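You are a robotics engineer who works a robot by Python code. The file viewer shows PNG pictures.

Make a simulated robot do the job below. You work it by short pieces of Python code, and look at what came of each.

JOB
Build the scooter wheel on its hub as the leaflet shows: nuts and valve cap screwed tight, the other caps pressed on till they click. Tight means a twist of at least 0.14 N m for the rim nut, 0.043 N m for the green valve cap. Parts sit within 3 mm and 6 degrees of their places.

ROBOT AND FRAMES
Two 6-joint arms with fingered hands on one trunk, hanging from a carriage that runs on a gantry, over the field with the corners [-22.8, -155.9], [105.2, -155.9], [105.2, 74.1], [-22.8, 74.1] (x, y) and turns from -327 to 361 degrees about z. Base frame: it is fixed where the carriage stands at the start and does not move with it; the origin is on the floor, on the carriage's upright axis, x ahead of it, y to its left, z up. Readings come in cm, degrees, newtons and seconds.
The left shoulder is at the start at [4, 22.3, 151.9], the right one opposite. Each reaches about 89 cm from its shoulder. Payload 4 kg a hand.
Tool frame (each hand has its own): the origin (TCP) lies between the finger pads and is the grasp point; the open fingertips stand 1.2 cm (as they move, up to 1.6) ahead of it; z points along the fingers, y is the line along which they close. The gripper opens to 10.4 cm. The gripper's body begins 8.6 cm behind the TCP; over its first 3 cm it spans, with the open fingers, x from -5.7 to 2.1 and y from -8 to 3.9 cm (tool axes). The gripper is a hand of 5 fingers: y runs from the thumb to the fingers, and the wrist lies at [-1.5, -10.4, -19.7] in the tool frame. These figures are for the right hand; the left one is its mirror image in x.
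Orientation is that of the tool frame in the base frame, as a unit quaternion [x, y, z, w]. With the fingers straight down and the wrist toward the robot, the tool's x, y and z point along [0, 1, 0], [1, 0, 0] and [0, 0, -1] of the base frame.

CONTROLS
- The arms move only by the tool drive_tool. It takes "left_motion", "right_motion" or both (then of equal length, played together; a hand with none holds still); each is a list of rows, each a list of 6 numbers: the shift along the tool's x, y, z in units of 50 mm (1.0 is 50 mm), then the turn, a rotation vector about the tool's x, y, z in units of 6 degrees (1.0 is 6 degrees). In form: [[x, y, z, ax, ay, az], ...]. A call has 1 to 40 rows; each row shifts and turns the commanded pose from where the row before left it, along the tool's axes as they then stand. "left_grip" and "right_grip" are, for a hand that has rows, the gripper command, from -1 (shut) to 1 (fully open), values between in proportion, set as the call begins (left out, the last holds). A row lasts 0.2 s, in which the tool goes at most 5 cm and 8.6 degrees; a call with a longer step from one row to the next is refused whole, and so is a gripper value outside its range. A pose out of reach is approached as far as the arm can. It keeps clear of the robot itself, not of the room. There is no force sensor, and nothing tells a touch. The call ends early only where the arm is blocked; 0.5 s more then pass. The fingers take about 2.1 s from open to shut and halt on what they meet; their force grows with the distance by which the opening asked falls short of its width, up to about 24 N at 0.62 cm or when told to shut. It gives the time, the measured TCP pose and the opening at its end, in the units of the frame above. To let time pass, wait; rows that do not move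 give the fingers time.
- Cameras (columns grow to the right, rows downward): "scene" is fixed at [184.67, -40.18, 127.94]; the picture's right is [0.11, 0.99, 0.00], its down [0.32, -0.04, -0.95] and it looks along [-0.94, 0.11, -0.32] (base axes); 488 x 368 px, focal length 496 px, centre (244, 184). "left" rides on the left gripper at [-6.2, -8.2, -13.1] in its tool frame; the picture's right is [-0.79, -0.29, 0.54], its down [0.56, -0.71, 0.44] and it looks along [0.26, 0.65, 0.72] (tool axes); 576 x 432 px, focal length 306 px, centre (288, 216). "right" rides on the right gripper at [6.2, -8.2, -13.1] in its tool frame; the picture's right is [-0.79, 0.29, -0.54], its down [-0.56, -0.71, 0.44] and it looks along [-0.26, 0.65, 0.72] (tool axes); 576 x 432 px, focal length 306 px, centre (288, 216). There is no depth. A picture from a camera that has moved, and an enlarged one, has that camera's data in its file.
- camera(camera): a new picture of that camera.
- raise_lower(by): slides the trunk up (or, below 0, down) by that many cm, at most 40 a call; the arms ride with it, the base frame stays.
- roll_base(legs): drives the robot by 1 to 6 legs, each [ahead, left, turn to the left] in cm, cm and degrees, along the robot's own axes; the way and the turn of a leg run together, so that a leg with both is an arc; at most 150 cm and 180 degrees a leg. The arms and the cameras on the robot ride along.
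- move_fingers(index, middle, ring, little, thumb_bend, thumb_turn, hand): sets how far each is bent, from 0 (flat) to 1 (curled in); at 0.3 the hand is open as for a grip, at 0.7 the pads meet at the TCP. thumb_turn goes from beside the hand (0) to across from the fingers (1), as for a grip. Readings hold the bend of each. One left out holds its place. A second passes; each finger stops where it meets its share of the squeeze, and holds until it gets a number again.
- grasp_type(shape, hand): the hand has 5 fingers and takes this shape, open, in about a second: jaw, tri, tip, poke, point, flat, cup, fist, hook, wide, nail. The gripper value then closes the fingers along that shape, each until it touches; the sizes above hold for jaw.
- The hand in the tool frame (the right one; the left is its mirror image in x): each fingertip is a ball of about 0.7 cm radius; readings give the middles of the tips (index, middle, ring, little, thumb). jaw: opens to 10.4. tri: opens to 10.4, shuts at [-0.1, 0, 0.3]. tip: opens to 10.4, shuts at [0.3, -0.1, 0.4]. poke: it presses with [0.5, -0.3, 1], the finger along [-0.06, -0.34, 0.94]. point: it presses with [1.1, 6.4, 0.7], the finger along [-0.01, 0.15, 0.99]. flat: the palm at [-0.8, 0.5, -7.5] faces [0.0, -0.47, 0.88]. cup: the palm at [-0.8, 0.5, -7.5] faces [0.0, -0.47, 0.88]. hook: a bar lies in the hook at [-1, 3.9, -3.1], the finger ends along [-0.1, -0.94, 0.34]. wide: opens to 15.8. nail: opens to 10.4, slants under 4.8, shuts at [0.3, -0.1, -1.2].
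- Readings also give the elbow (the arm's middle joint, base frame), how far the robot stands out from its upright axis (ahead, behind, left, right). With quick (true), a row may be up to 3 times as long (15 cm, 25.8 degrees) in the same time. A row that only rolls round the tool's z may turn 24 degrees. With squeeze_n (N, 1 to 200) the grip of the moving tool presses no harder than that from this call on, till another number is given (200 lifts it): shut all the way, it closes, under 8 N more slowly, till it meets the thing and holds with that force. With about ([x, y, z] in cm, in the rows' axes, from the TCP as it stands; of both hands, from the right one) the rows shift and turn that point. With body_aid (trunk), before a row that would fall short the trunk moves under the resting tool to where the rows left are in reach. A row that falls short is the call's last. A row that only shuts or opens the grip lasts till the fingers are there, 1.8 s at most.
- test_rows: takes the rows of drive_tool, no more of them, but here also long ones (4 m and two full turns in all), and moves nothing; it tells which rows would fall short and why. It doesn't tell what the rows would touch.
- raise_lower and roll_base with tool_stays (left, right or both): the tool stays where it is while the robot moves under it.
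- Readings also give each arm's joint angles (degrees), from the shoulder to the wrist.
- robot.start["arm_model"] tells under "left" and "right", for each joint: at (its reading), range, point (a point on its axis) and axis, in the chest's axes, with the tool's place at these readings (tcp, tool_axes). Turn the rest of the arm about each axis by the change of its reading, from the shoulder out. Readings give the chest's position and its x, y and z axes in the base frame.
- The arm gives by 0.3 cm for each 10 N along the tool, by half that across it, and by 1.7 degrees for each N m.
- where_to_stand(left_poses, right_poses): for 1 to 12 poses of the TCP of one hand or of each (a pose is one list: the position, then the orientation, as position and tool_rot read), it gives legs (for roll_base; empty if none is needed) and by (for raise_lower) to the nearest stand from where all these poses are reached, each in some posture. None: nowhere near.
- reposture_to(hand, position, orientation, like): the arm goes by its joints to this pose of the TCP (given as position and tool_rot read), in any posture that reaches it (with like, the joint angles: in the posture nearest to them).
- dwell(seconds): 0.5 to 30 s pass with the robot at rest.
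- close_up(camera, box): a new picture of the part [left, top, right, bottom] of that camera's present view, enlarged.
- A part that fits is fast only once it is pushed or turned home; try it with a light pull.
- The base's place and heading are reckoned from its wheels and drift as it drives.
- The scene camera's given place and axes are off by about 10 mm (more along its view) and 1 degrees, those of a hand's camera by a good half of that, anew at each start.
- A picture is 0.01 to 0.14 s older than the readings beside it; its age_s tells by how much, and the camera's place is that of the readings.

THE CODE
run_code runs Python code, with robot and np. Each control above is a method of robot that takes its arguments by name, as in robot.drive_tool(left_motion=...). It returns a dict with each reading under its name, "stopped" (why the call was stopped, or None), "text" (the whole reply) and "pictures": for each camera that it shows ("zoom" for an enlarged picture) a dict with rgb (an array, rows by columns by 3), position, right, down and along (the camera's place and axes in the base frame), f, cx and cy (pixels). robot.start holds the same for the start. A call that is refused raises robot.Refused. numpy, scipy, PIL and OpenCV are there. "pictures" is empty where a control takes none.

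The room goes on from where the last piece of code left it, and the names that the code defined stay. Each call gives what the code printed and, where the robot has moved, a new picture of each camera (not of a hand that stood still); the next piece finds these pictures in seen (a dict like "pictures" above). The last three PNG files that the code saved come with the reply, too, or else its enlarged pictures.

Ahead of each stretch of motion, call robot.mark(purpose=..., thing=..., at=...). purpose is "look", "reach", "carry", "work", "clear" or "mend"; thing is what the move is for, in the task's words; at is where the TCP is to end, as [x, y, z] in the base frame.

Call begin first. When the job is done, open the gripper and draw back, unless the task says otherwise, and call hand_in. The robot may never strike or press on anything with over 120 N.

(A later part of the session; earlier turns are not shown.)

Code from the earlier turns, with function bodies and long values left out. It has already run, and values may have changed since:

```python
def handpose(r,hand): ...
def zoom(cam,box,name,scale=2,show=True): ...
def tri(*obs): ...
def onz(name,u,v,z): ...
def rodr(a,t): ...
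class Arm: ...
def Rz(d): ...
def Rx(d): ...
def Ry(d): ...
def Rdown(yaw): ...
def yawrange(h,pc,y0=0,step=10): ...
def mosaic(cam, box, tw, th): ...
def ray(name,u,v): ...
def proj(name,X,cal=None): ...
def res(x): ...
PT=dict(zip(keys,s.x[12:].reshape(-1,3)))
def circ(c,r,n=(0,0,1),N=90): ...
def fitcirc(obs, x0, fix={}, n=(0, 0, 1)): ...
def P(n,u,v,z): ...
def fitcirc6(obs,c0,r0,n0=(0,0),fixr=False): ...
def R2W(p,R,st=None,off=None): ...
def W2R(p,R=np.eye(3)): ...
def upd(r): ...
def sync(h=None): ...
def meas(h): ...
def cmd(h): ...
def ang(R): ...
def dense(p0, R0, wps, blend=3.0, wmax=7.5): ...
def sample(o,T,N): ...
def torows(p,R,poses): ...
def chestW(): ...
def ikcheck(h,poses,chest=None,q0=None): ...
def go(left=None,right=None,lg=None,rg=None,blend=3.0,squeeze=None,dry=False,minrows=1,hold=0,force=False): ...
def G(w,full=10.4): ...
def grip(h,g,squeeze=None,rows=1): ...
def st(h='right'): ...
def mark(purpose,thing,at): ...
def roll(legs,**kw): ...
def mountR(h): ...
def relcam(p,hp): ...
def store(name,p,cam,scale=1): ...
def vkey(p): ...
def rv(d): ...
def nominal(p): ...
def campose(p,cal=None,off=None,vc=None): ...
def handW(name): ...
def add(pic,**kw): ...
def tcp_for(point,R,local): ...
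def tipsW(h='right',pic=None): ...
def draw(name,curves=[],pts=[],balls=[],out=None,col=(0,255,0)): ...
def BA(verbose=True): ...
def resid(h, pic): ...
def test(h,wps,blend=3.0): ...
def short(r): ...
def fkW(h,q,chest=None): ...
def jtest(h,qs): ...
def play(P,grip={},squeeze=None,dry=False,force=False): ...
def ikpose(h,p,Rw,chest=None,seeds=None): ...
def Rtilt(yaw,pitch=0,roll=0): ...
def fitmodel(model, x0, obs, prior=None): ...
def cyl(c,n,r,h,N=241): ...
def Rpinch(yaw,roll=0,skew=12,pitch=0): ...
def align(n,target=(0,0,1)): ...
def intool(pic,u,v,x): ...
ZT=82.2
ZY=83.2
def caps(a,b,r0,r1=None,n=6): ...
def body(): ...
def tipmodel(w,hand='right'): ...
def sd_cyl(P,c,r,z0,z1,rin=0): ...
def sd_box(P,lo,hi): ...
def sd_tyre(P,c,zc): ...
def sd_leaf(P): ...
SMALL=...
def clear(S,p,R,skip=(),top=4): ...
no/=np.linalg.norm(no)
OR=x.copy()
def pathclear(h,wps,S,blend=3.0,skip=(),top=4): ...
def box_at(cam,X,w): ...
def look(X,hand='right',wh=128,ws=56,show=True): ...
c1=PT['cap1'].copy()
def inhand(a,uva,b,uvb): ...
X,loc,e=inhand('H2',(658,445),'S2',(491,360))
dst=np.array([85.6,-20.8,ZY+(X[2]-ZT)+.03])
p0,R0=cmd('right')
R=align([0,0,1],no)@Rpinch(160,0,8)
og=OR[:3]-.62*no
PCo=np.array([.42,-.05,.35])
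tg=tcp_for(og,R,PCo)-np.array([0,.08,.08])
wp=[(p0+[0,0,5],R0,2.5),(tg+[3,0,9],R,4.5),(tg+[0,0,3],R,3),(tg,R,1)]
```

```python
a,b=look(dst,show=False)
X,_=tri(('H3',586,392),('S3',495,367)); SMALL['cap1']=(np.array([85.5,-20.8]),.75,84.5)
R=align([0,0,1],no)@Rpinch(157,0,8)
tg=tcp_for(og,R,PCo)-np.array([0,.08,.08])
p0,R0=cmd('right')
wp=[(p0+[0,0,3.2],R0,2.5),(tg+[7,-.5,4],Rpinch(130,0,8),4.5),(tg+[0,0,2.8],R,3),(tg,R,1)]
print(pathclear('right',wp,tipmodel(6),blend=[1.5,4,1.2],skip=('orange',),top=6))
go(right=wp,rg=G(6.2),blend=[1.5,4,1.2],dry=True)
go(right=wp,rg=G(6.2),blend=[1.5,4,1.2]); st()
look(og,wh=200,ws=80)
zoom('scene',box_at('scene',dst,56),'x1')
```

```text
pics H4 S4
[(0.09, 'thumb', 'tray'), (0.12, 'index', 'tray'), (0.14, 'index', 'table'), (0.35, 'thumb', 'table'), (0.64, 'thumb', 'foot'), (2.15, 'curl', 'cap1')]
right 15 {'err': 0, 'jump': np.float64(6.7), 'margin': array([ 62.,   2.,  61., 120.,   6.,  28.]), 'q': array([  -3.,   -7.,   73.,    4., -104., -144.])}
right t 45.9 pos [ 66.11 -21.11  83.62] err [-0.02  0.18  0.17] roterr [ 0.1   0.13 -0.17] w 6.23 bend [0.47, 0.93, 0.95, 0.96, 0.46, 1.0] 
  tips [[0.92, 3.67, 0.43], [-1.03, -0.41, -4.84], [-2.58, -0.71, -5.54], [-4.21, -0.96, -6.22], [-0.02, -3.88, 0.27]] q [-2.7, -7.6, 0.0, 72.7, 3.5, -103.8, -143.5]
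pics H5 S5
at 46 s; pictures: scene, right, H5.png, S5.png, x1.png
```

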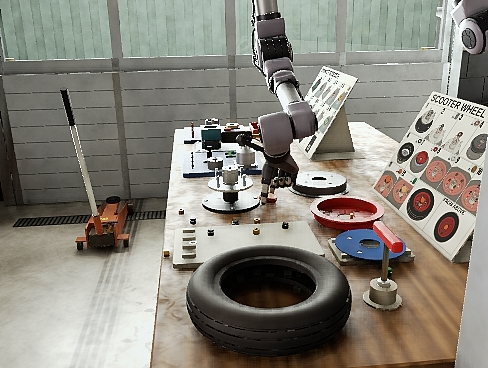

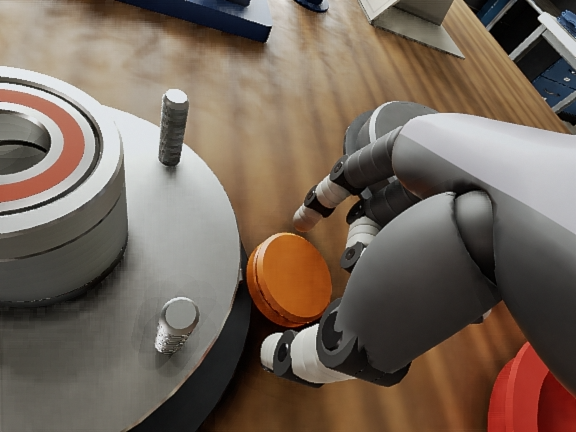

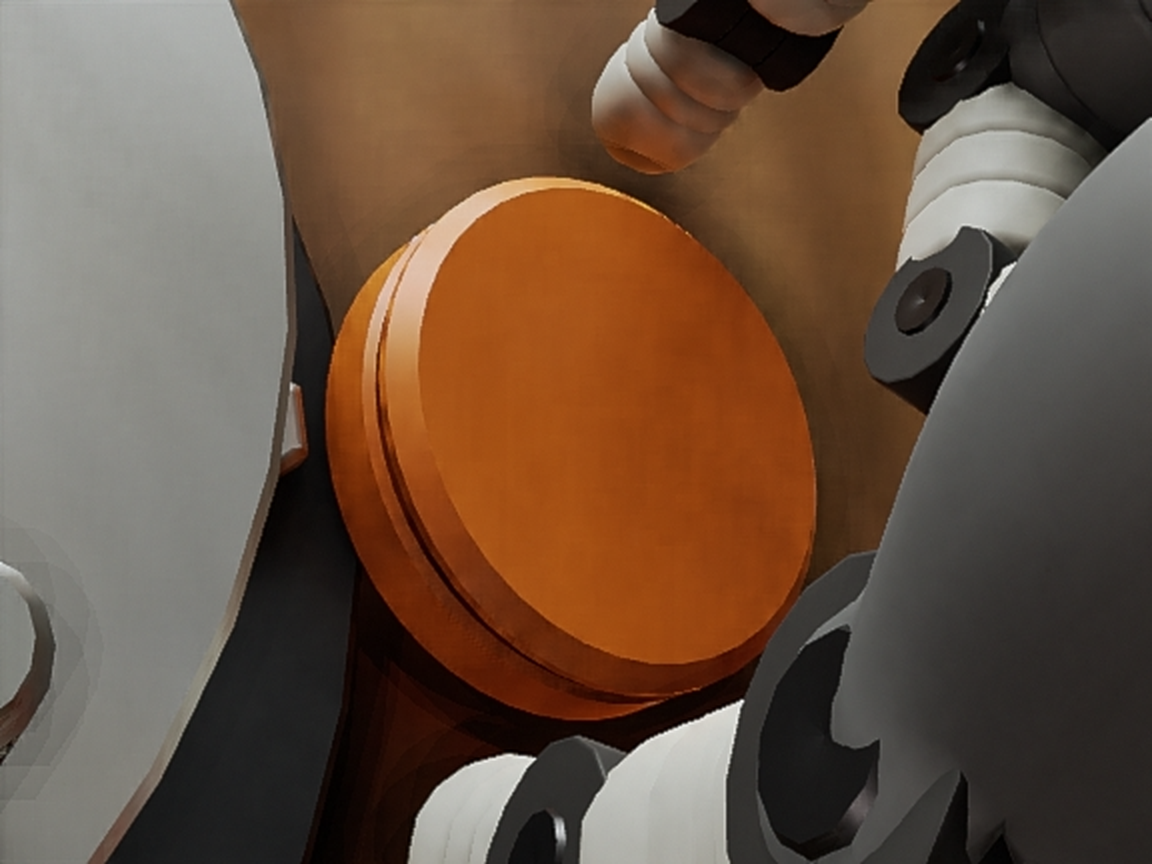

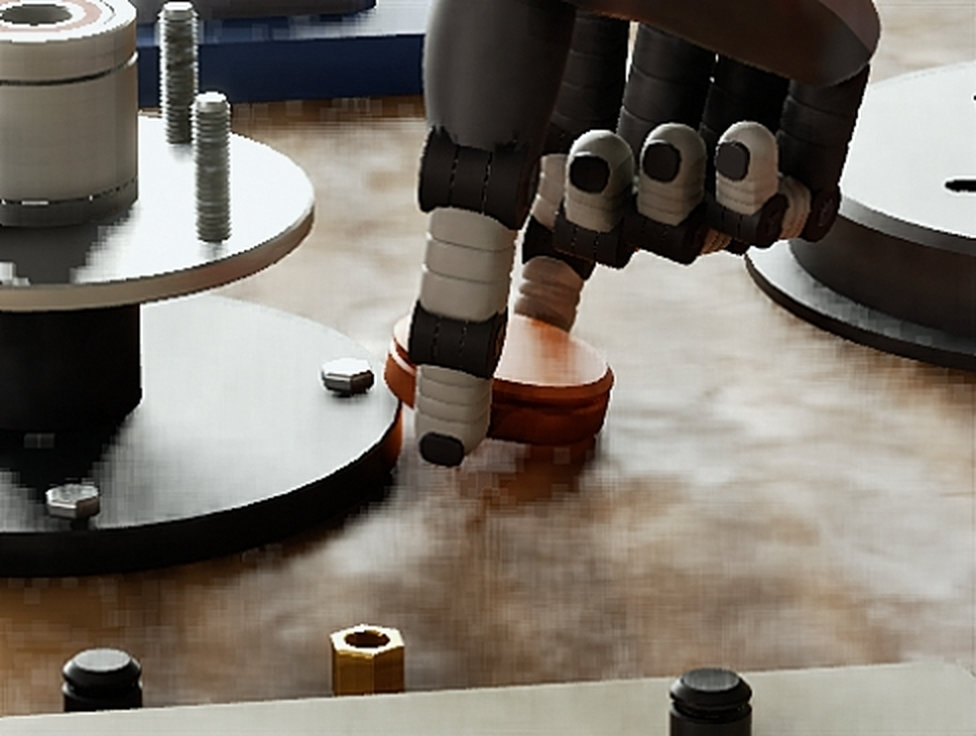

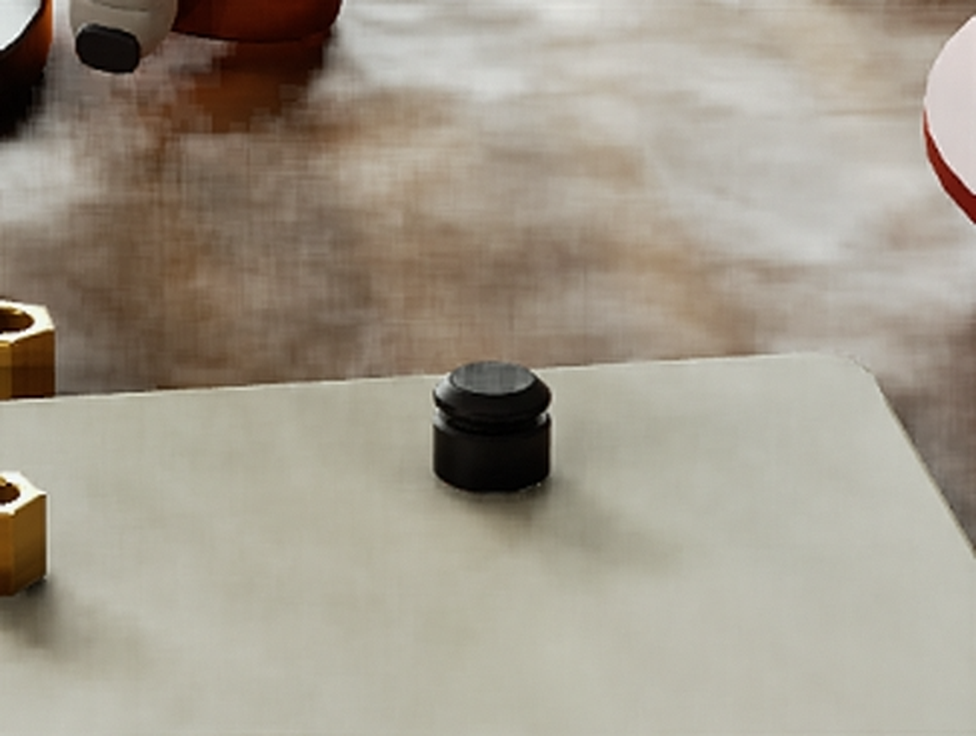

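```python
grip('right',-1,squeeze=7); st()
look(og,wh=200,ws=80)
```

```text
right t 47.6 pos [ 66.09 -21.09  83.64] err [-0.04  0.2   0.19] roterr [ 0.25  0.08 -0.17] w 4.11 bend [0.56, 0.96, 0.98, 0.99, 0.53, 1.0] 
  tips [[0.8, 2.56, 0.47], [-0.98, -0.38, -5.2], [-2.6, -0.68, -5.96], [-4.2, -0.96, -6.45], [-0.08, -3.15, 0.26]] q [-2.7, -7.6, 0.0, 72.8, 3.6, -103.8, -143.5]
pics H6 S6
at 48 s; pictures: scene, right, H6.png, S6.png
```

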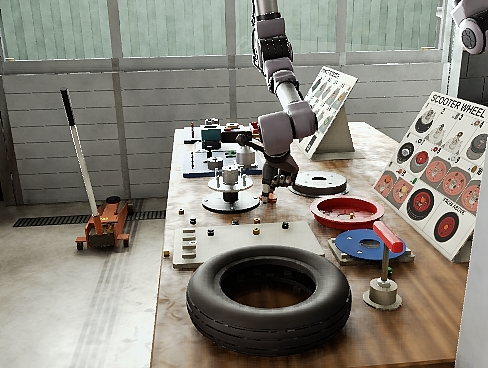

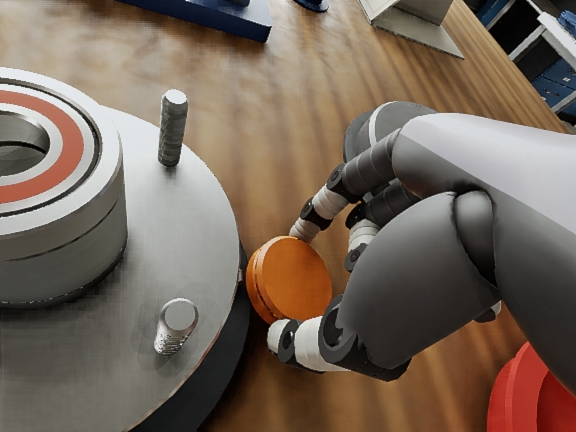

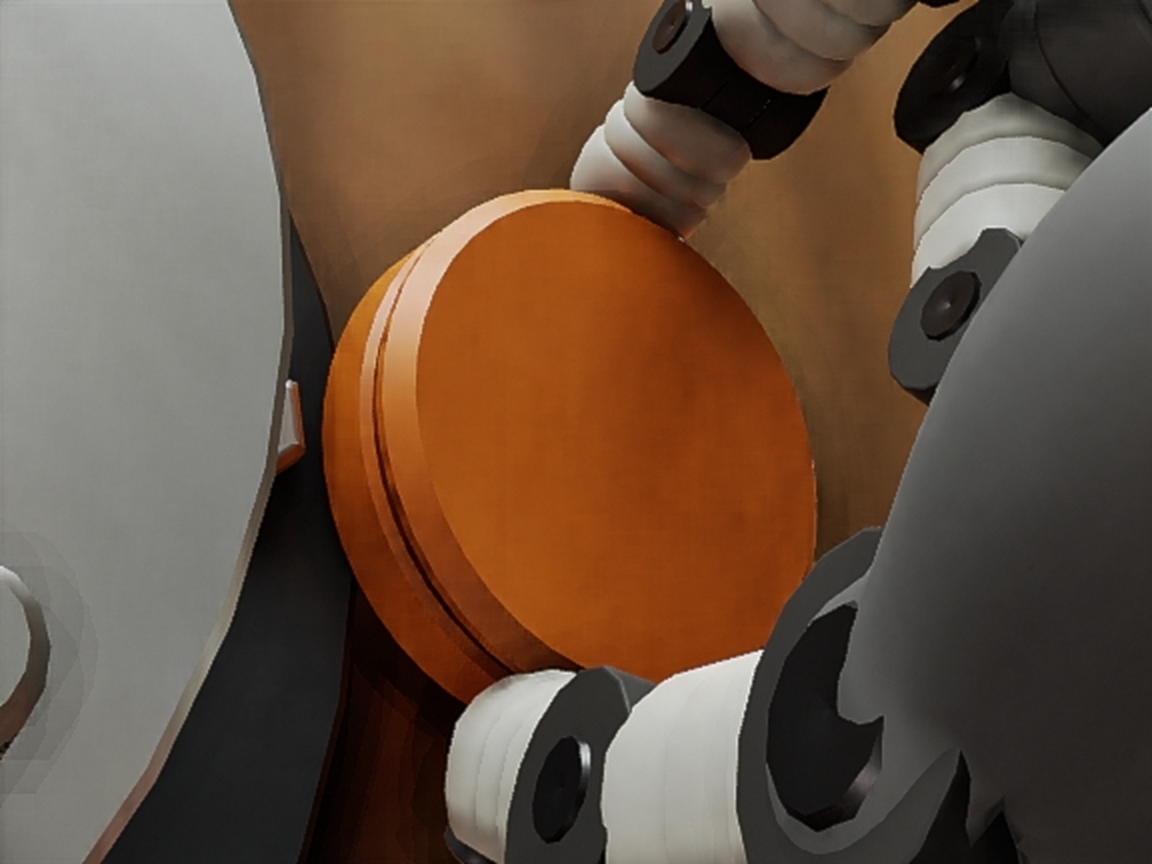

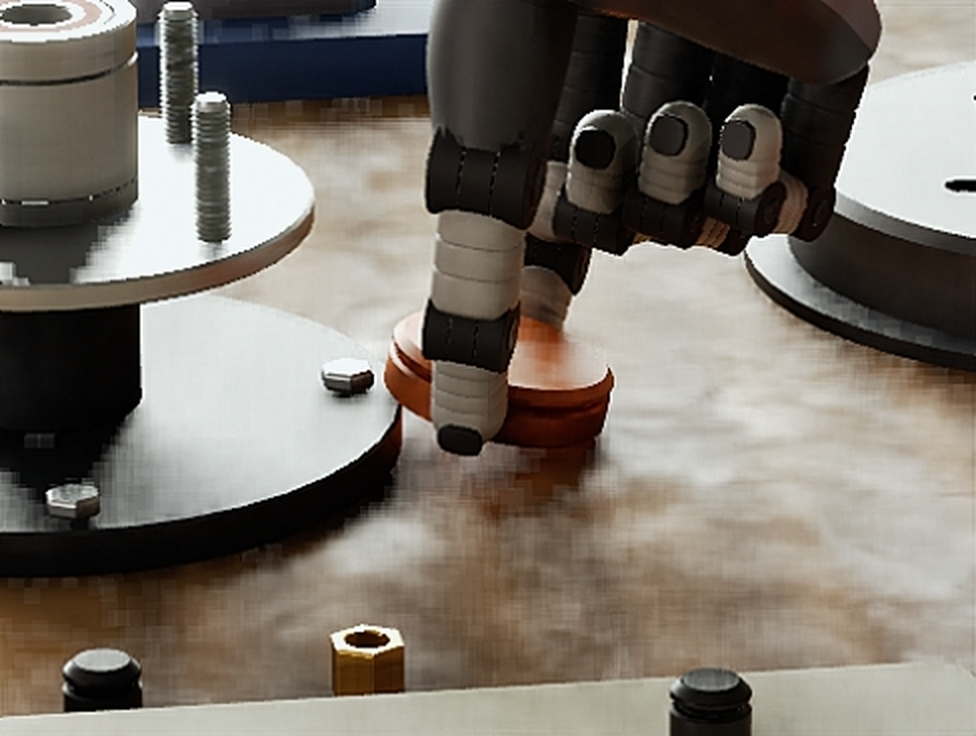

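```python
x,sd,e=fitmodel(lambda x:{'t':circ(x[:3],x[5],[x[3],x[4],1],241),'b':cyl(x[:3],[x[3],x[4],1],x[6],x[7])['bot']},[66,-21.6,84,0,.2,2.1,2.3,1.25],
 [('H6','t',[(416,380),(450,255),(560,199),(690,245),(790,395),(470,575),(560,660)]),('H6','b',[(323,420),(350,570),(460,700),(345,310)]),
  ('S6','t',[(394,328),(608,372),(560,385),(520,383),(580,343)]),('S6','b',[(560,445),(520,443),(595,436),(390,392),(420,413)])])
no=np.array([x[3],x[4],1]);no/=np.linalg.norm(no); print(x,sd,e)
p,H=handW('H6'); loc=H.T@(x[:3]-p); nl=H.T@no; print(loc,nl)
p0,R0=cmd('right'); R=Rpinch(75,0,8); R=align(R@nl)@R
dst=np.array([91.8,-21,ZY+max(x[7]+.05,1.22-loc[2]+.05)]); print(dst)
tg=tcp_for(dst,R,loc)-np.array([0,.1,.1])
mark('carry','orange cap to the tray',tg)
wp=[(p0+[0.3,.3,2.8],R0,2),(np.array([76,-21.5,88.5]),Rpinch(125,0,8),4),(tg+[0,0,3.5],R,4),(tg+[0,0,.5],R,1.5),(tg,R,.5)]
print(pathclear('right',wp,tipmodel(4.2),blend=[1.5,4,2.5,.3],skip=('orange',),top=6))
go(right=wp,blend=[1.5,4,2.5,.3]); st()
look(dst,wh=200,ws=80)
```

```text
[ 66.17 -21.63  83.96   0.03   0.25   2.24   2.43   1.17] [0.01 0.01 0.02 0.01 0.01 0.01 0.02 0.03] 1.87
[ 0.39 -0.28 -0.21] [-0.05  0.05 -1.  ]
[ 91.8  -21.    84.68]
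[(-0.04, 'thumb', 'tray'), (0.23, 'index', 'tray'), (0.34, 'index', 'table'), (0.45, 'thumb', 'table'), (0.8, 'thumb', 'foot'), (2.84, 'thumb', 'flange')]
right t 51.3 pos [ 92.27 -20.89  84.63] err [-0.01  0.1   0.23] roterr [0.1  0.09 0.28] w 4.11 bend [0.56, 1.0, 1.0, 1.0, 0.53, 1.0] 
  tips [[0.8, 2.56, 0.47], [-0.97, -0.28, -5.95], [-2.7, -0.54, -6.48], [-4.28, -0.65, -7.11], [0.01, -3.12, 0.26]] q [19.1, 5.5, 0.0, 52.1, 47.9, -61.1, -89.3]
pics H7 S7
at 51 s; pictures: scene, right, H7.png, S7.png
```

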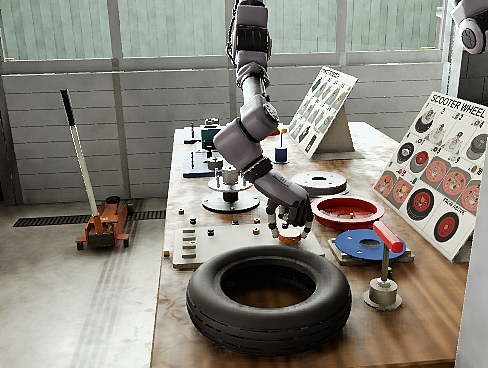

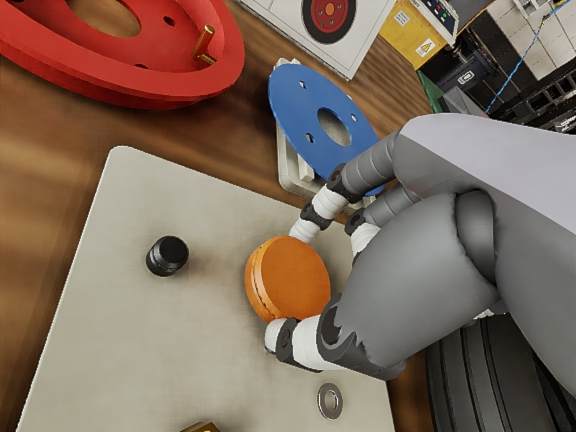

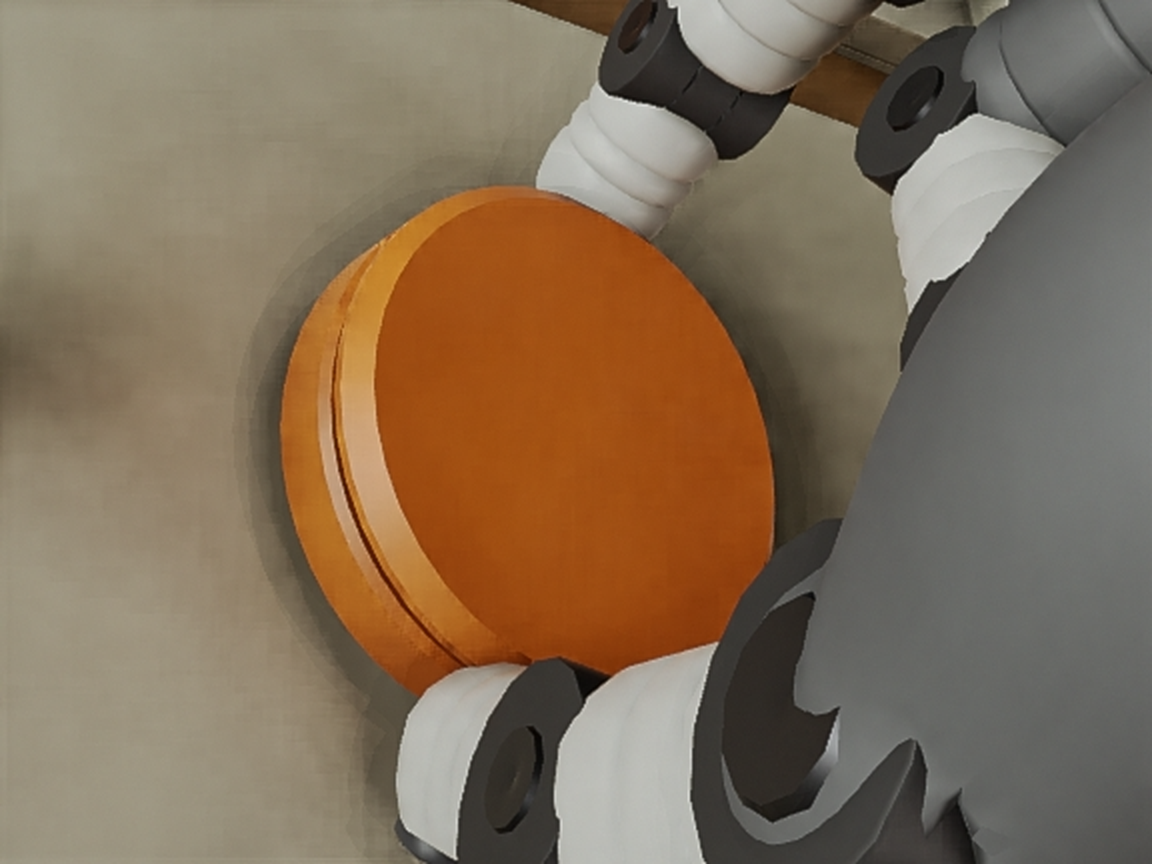

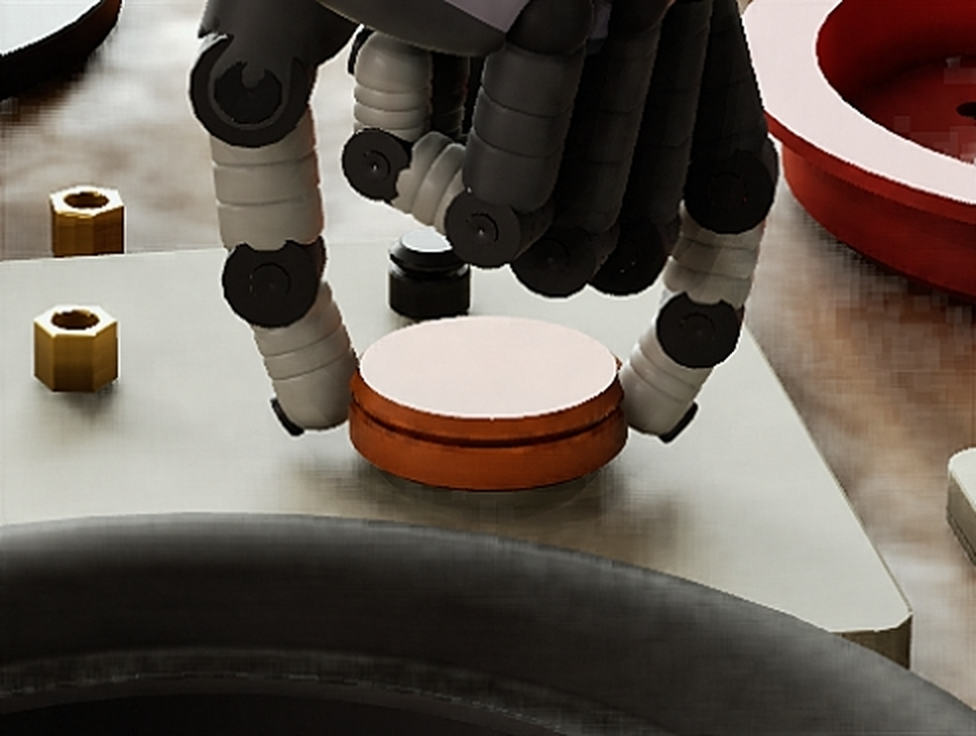

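```python
p0,R0=cmd('right')
go(right=[(p0-[0,0,.17],R0,.3)])
mark('clear','orange cap',p0+[0,0,4])
grip('right',G(5.8))
SMALL['orange']=(np.array([91.8,-20.9]),2.45,84.45)
a,b=look(dst,wh=200,ws=80,show=False)
Rd=Rtilt(52,14); w1=PT['washer1'].copy(); u=np.array([np.cos(np.radians(52)),np.sin(np.radians(52)),0])
tg=tcp_for(w1-7*u+[0,0,8],Rd,[1.1,10.6,-2.8])
print(tg)
mark('reach','washer under the hub\'s flange',tg)
wp=[(p0+[0,0,5],R0,2.5),(np.array([76,-38,99]),Rtilt(60,5),4.5),(tg,Rd,4.5)]
print(pathclear('right',wp,tipmodel(5.8),blend=[4,10],skip=('orange',),top=6))
go(right=wp,blend=[4,10]); 
upd(robot.move_fingers(hand='right',index=0,middle=.95,ring=.95,little=.95,thumb_bend=.6,thumb_turn=.35)); st()
```

```text
pics H8 S8
[ 53.26 -49.02  91.04]
[(-0.09, 'thumb', 'tray'), (0.25, 'index', 'tray'), (0.91, 'thumb', 'table'), (1.25, 'index', 'table'), (2.51, 'thumb', 'nut3'), (3.45, 'curl', 'tray')]
right t 58.3 pos [ 53.33 -48.87  91.1 ] err [0.07 0.15 0.06] roterr [-0.08  0.05 -0.22] w 5.79 bend [0.37, 0.95, 0.96, 0.96, 0.54, 0.89] 
  tips [[0.98, 4.96, 0.28], [-1.13, -1.03, -4.95], [-2.67, -1.29, -5.62], [-4.11, -1.41, -6.08], [1.57, -2.2, 0.2]] q [-58.4, 59.5, 0.0, 102.7, 78.4, -23.7, -62.8]
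at 58 s; pictures: scene, right, 185_zoom.png, 186_zoom.png
```

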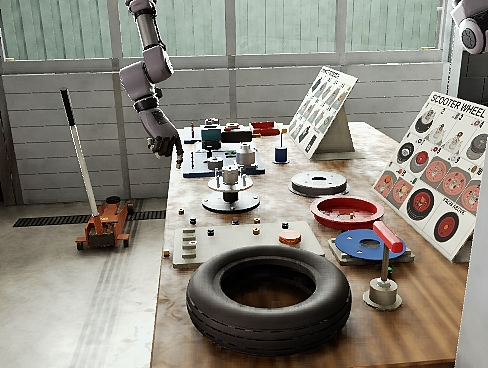

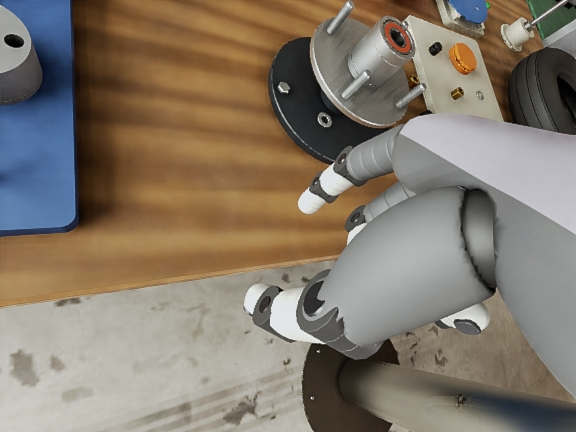

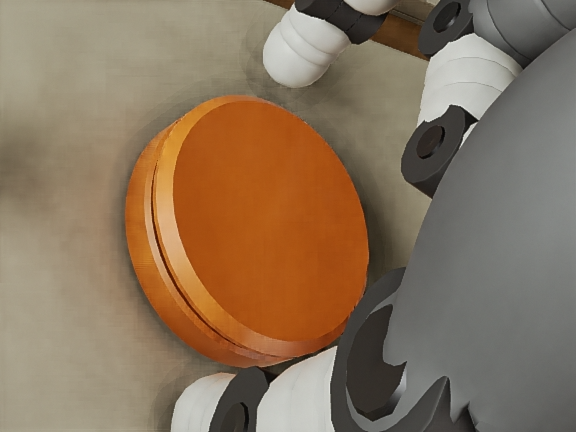

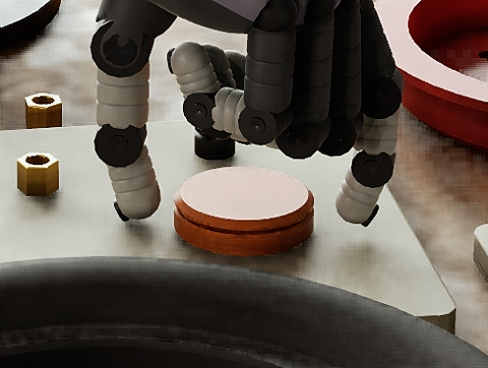

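```python
upd(robot.dwell(seconds=1.0)); st()
zoom('scene',[120,100,260,205],'j1')
store('j0',robot.camera(camera='right')['pictures']['right'],'right',2); draw('j0',balls=tipsW(pic='j0'))
```

```text
right t 59.3 pos [ 53.33 -48.87  91.1 ] err [0.07 0.15 0.06] roterr [-0.08  0.05 -0.22] w 7.51 bend [0.27, 0.95, 0.95, 0.95, 0.45, 0.79] 
  tips [[1.23, 6.58, -0.06], [-0.99, -1.11, -4.85], [-2.56, -1.49, -5.46], [-4.07, -1.57, -5.87], [2.91, -2.32, 0.01]] q [-58.4, 59.5, 0.0, 102.7, 78.4, -23.7, -62.8]
at 59 s; pictures: scene, right, j1.png, j0.png
```

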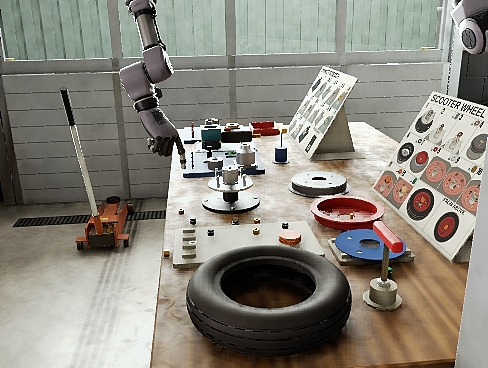

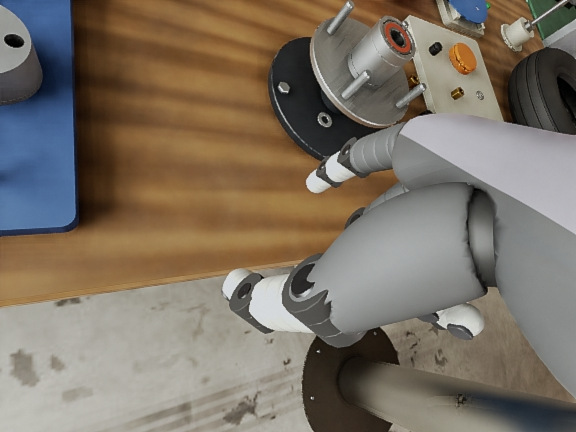

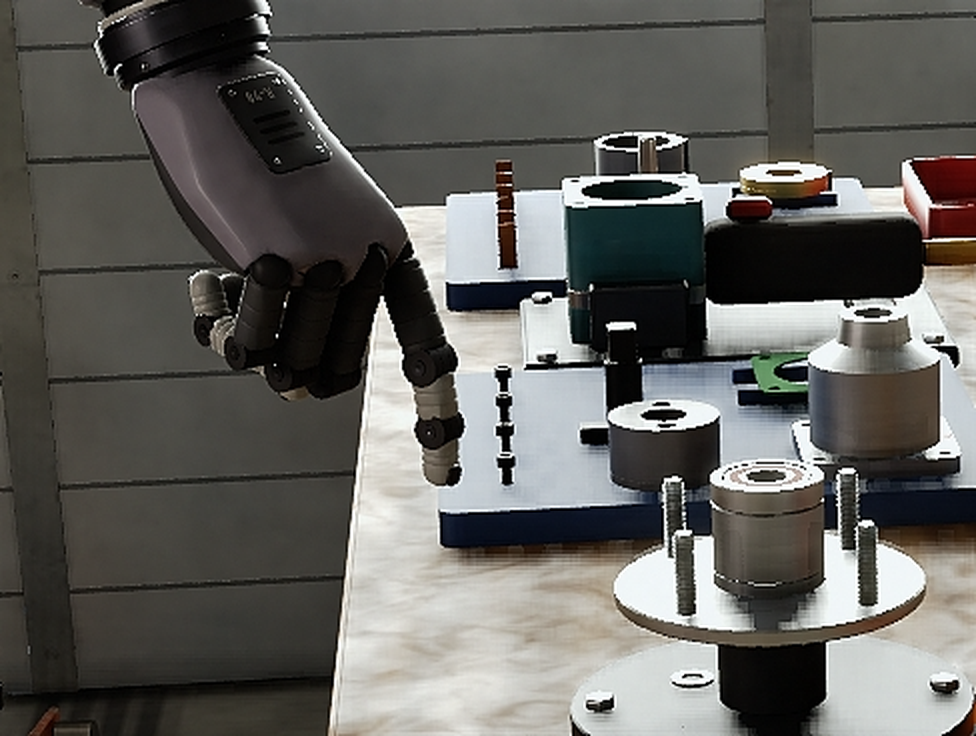

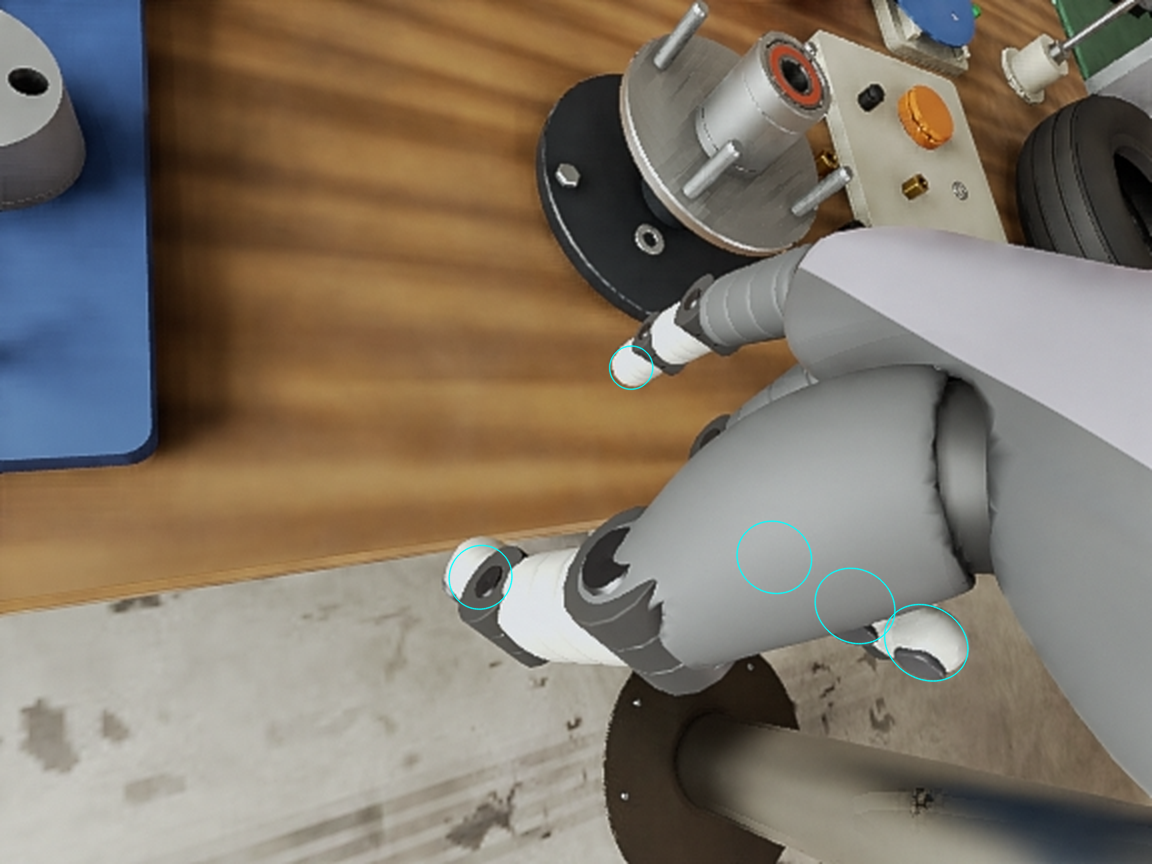

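```python
tg=tcp_for(w1-5*u+[0,0,3.2],Rd,[1.2,10.6,-2.8])
go(right=[(tg,Rd,1.0)],squeeze=200,hold=5); st()
zoom('scene',[150,130,260,213],'j1')
store('j0',robot.camera(camera='right')['pictures']['right'],'right',2); draw('j0',balls=tipsW(pic='j0'))
```

```text
right t 61.6 pos [ 54.58 -47.35  86.44] err [0.   0.15 0.2 ] roterr [-0.08  0.05 -0.22] w 11.04 bend [0.0, 0.95, 0.95, 0.95, 0.38, 0.35] 
  tips [[1.48, 9.61, -2.52], [-0.99, -1.11, -4.85], [-2.56, -1.49, -5.46], [-4.07, -1.57, -5.87], [7.73, -1.3, -2.7]] q [-45.3, 45.4, 0.0, 94.3, 72.2, -35.6, -69.8]
at 62 s; pictures: scene, right, j1.png, j0.png
```

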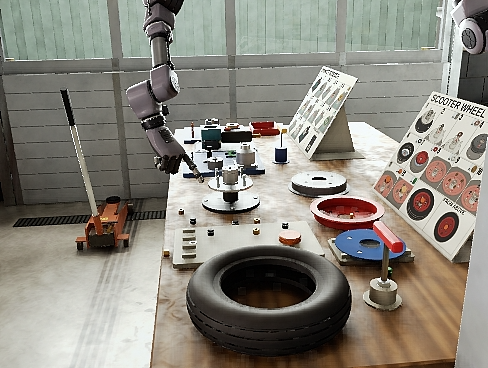

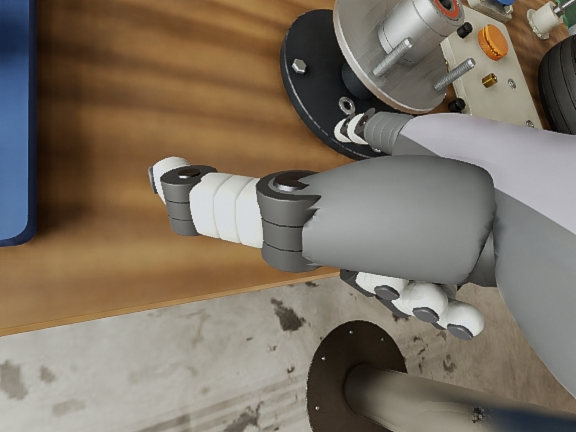

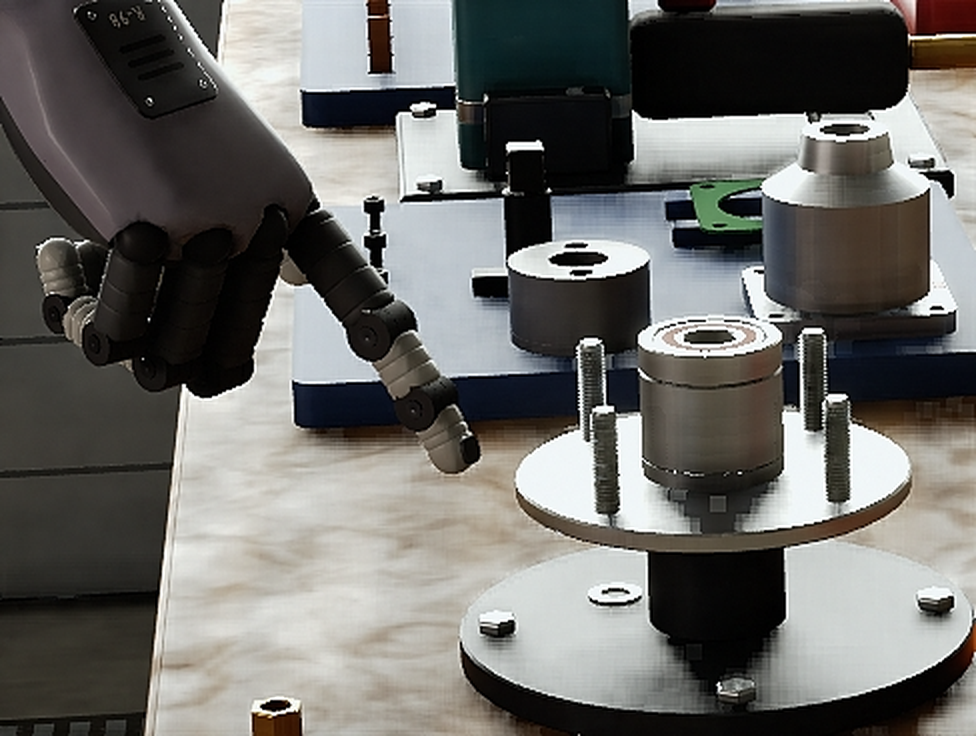

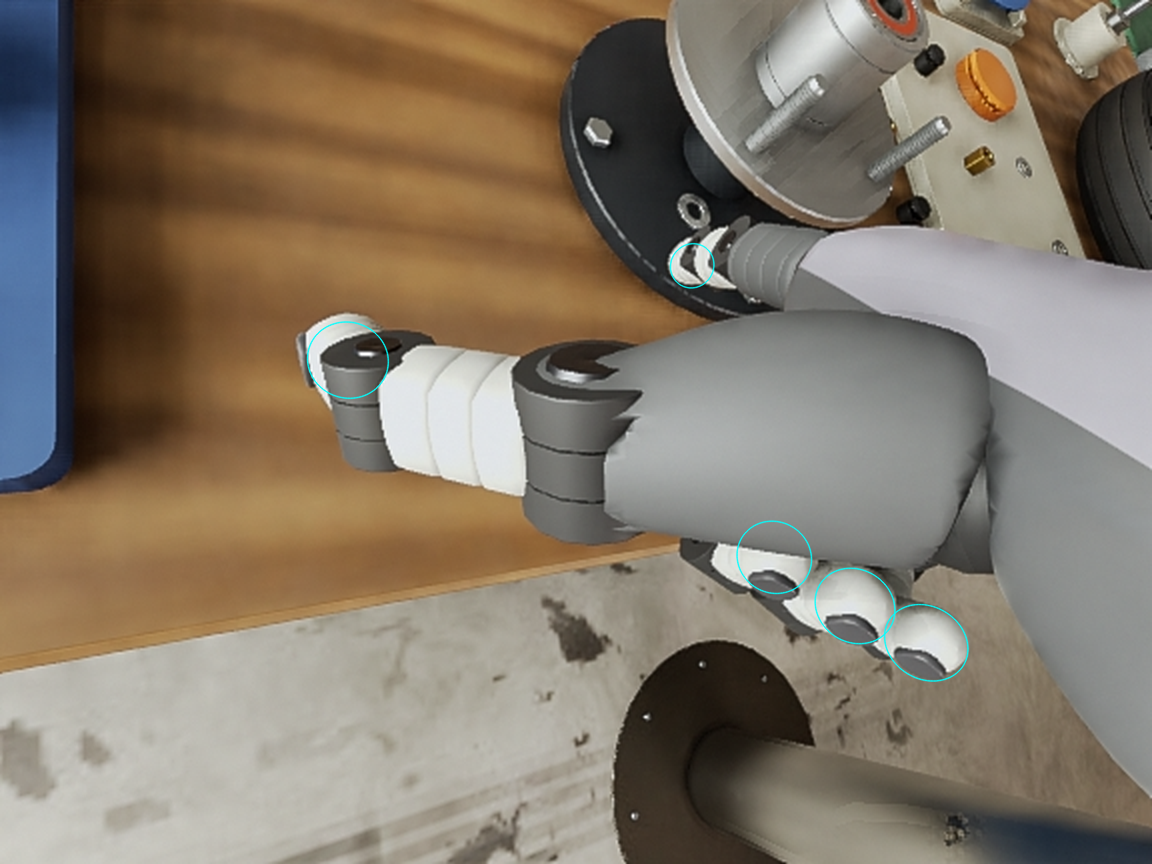

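```python
zoom('right',[280,50,408,146],'j2',show=False)
ITIP=np.array([1.48,9.61,-2.52])
X,Lc,e=inhand('j0',(690,263),'j1',(452,449)); print(X,Lc,e)
def pointmodel():
    S=body(); S['index']=caps((1.0,3.2,-8.2),ITIP,.88,.7,10)
    S['thumb']=caps((1.5,-2.8,-9),(5,-2.5,-6.5),1.9,1.2)+caps((5,-2.5,-6.5),(7.73,-1.3,-2.7),1.1,.85)
    S['curl']=list(tipmodel(3)['curl']); return {k:np.array(v) for k,v in S.items()}
Rd=Rtilt(52,-2); w1=PT['washer1'].copy(); print(w1)
rz=np.array([0,.12,.17])
tg=tcp_for(np.r_[w1[:2],84.2],Rd,ITIP)-rz
wp=[(tg-4*u+[0,0,.5],Rd,1.2),(tg,Rd,.8)]
print(pathclear('right',wp,pointmodel(),blend=1,top=8))
go(right=wp,blend=1); st()
look(w1,wh=110,ws=48)
```

```text
[ 59.41 -38.65  86.63] [ 1.61  9.51 -2.59] [0.03, 0.03]
[ 63.45 -34.19  83.19]
[(0.13, 'index', 'foot'), (0.57, 'index', 'flange'), (0.78, 'thumb', 'table'), (0.93, 'index', 'studs'), (1.03, 'index', 'post'), (1.13, 'index', 'table'), (1.21, 'curl', 'table'), (4.78, 'thumb', 'other')]
right t 64.5 pos [ 58.78 -42.62  81.23] err [0.02 0.1  0.05] roterr [-0.1   0.24 -0.02] w 11.04 bend [0.0, 0.95, 0.95, 0.95, 0.37, 0.35] 
  tips [[1.5, 9.62, -2.43], [-0.99, -1.11, -4.85], [-2.56, -1.49, -5.46], [-4.07, -1.57, -5.87], [7.73, -1.3, -2.7]] q [-29.8, 37.1, 0.0, 74.3, 99.0, -43.9, -103.6]
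pics H9 S9
at 64 s; pictures: scene, right, H9.png, S9.png
```

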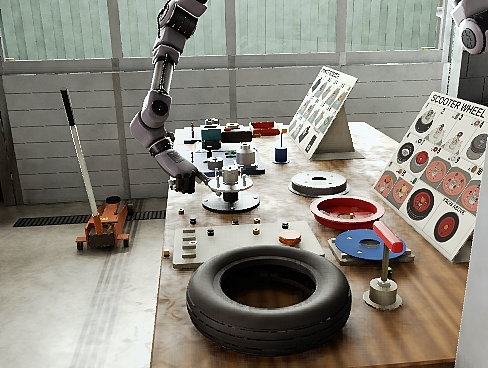

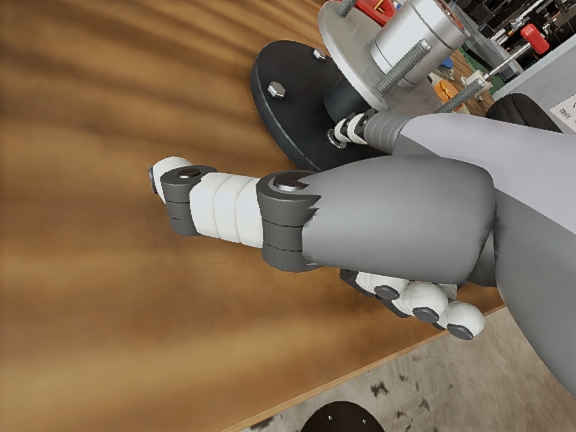

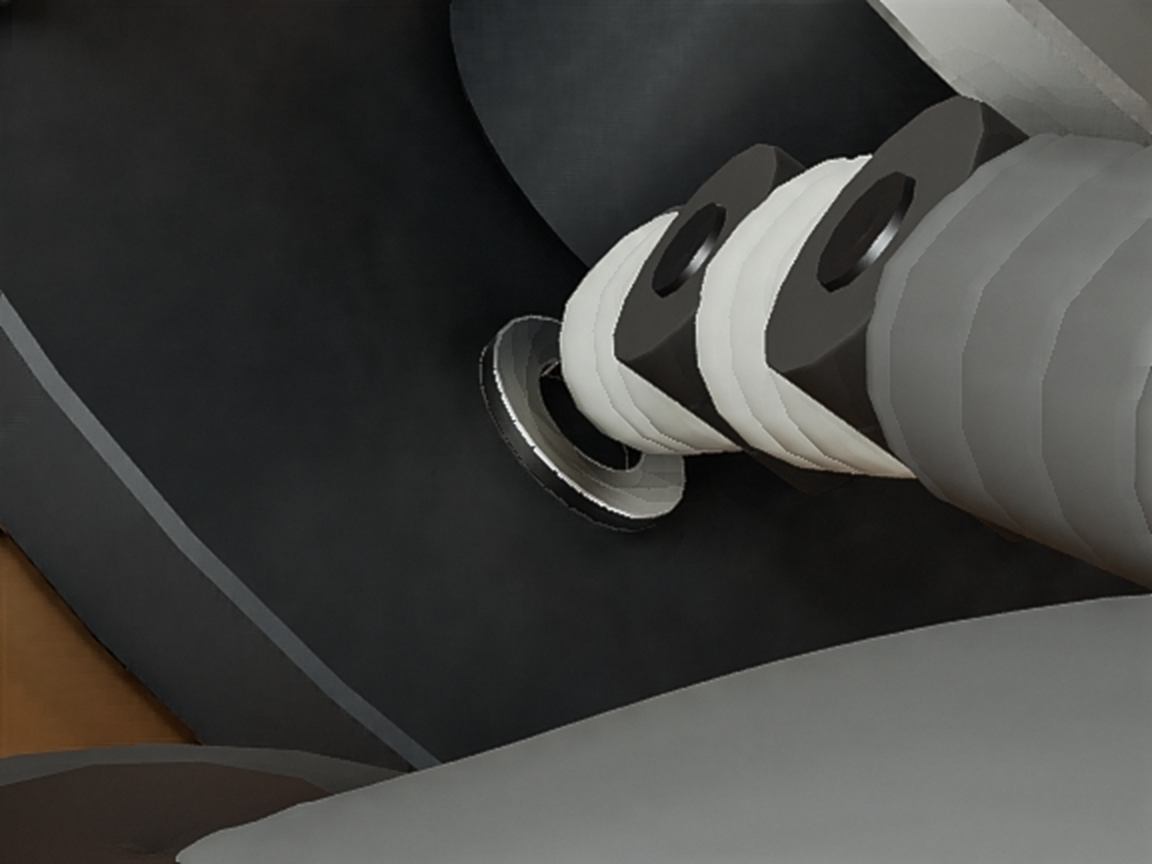

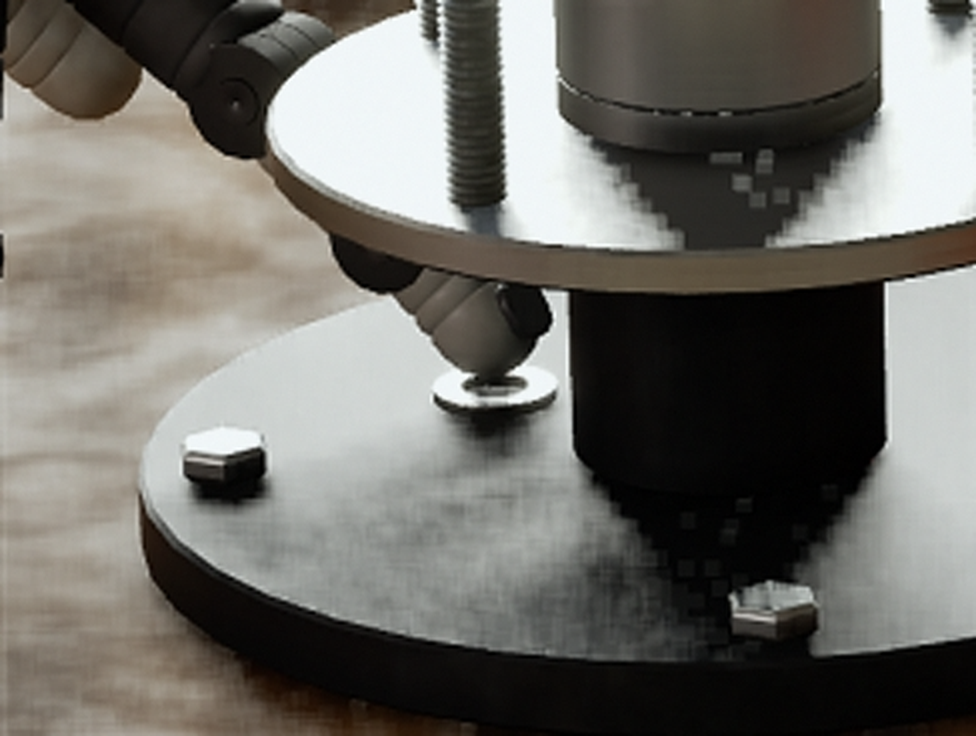

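```python
p0,R0=cmd('right')
p1=p0+[0,.08,-.46]
mark('work','washer under the hub\'s flange',p1-2.9*u)
go(right=[(p1,R0,.3),(p1-2.9*u,R0,.4)],blend=.05); st()
look(w1-2.9*u,wh=110,ws=48)
```

```text
right t 66.7 pos [ 57.   -44.85  80.96] err [0.02 0.07 0.24] roterr [ 0.01  0.2  -0.02] w 11.05 bend [0.0, 0.95, 0.95, 0.95, 0.37, 0.35] 
  tips [[1.46, 9.58, -2.51], [-0.99, -1.11, -4.85], [-2.56, -1.49, -5.46], [-4.07, -1.57, -5.87], [7.73, -1.3, -2.7]] q [-29.2, 38.8, 0.0, 68.2, 106.2, -46.0, -111.3]
pics H10 S10
at 67 s; pictures: scene, right, H10.png, S10.png
```

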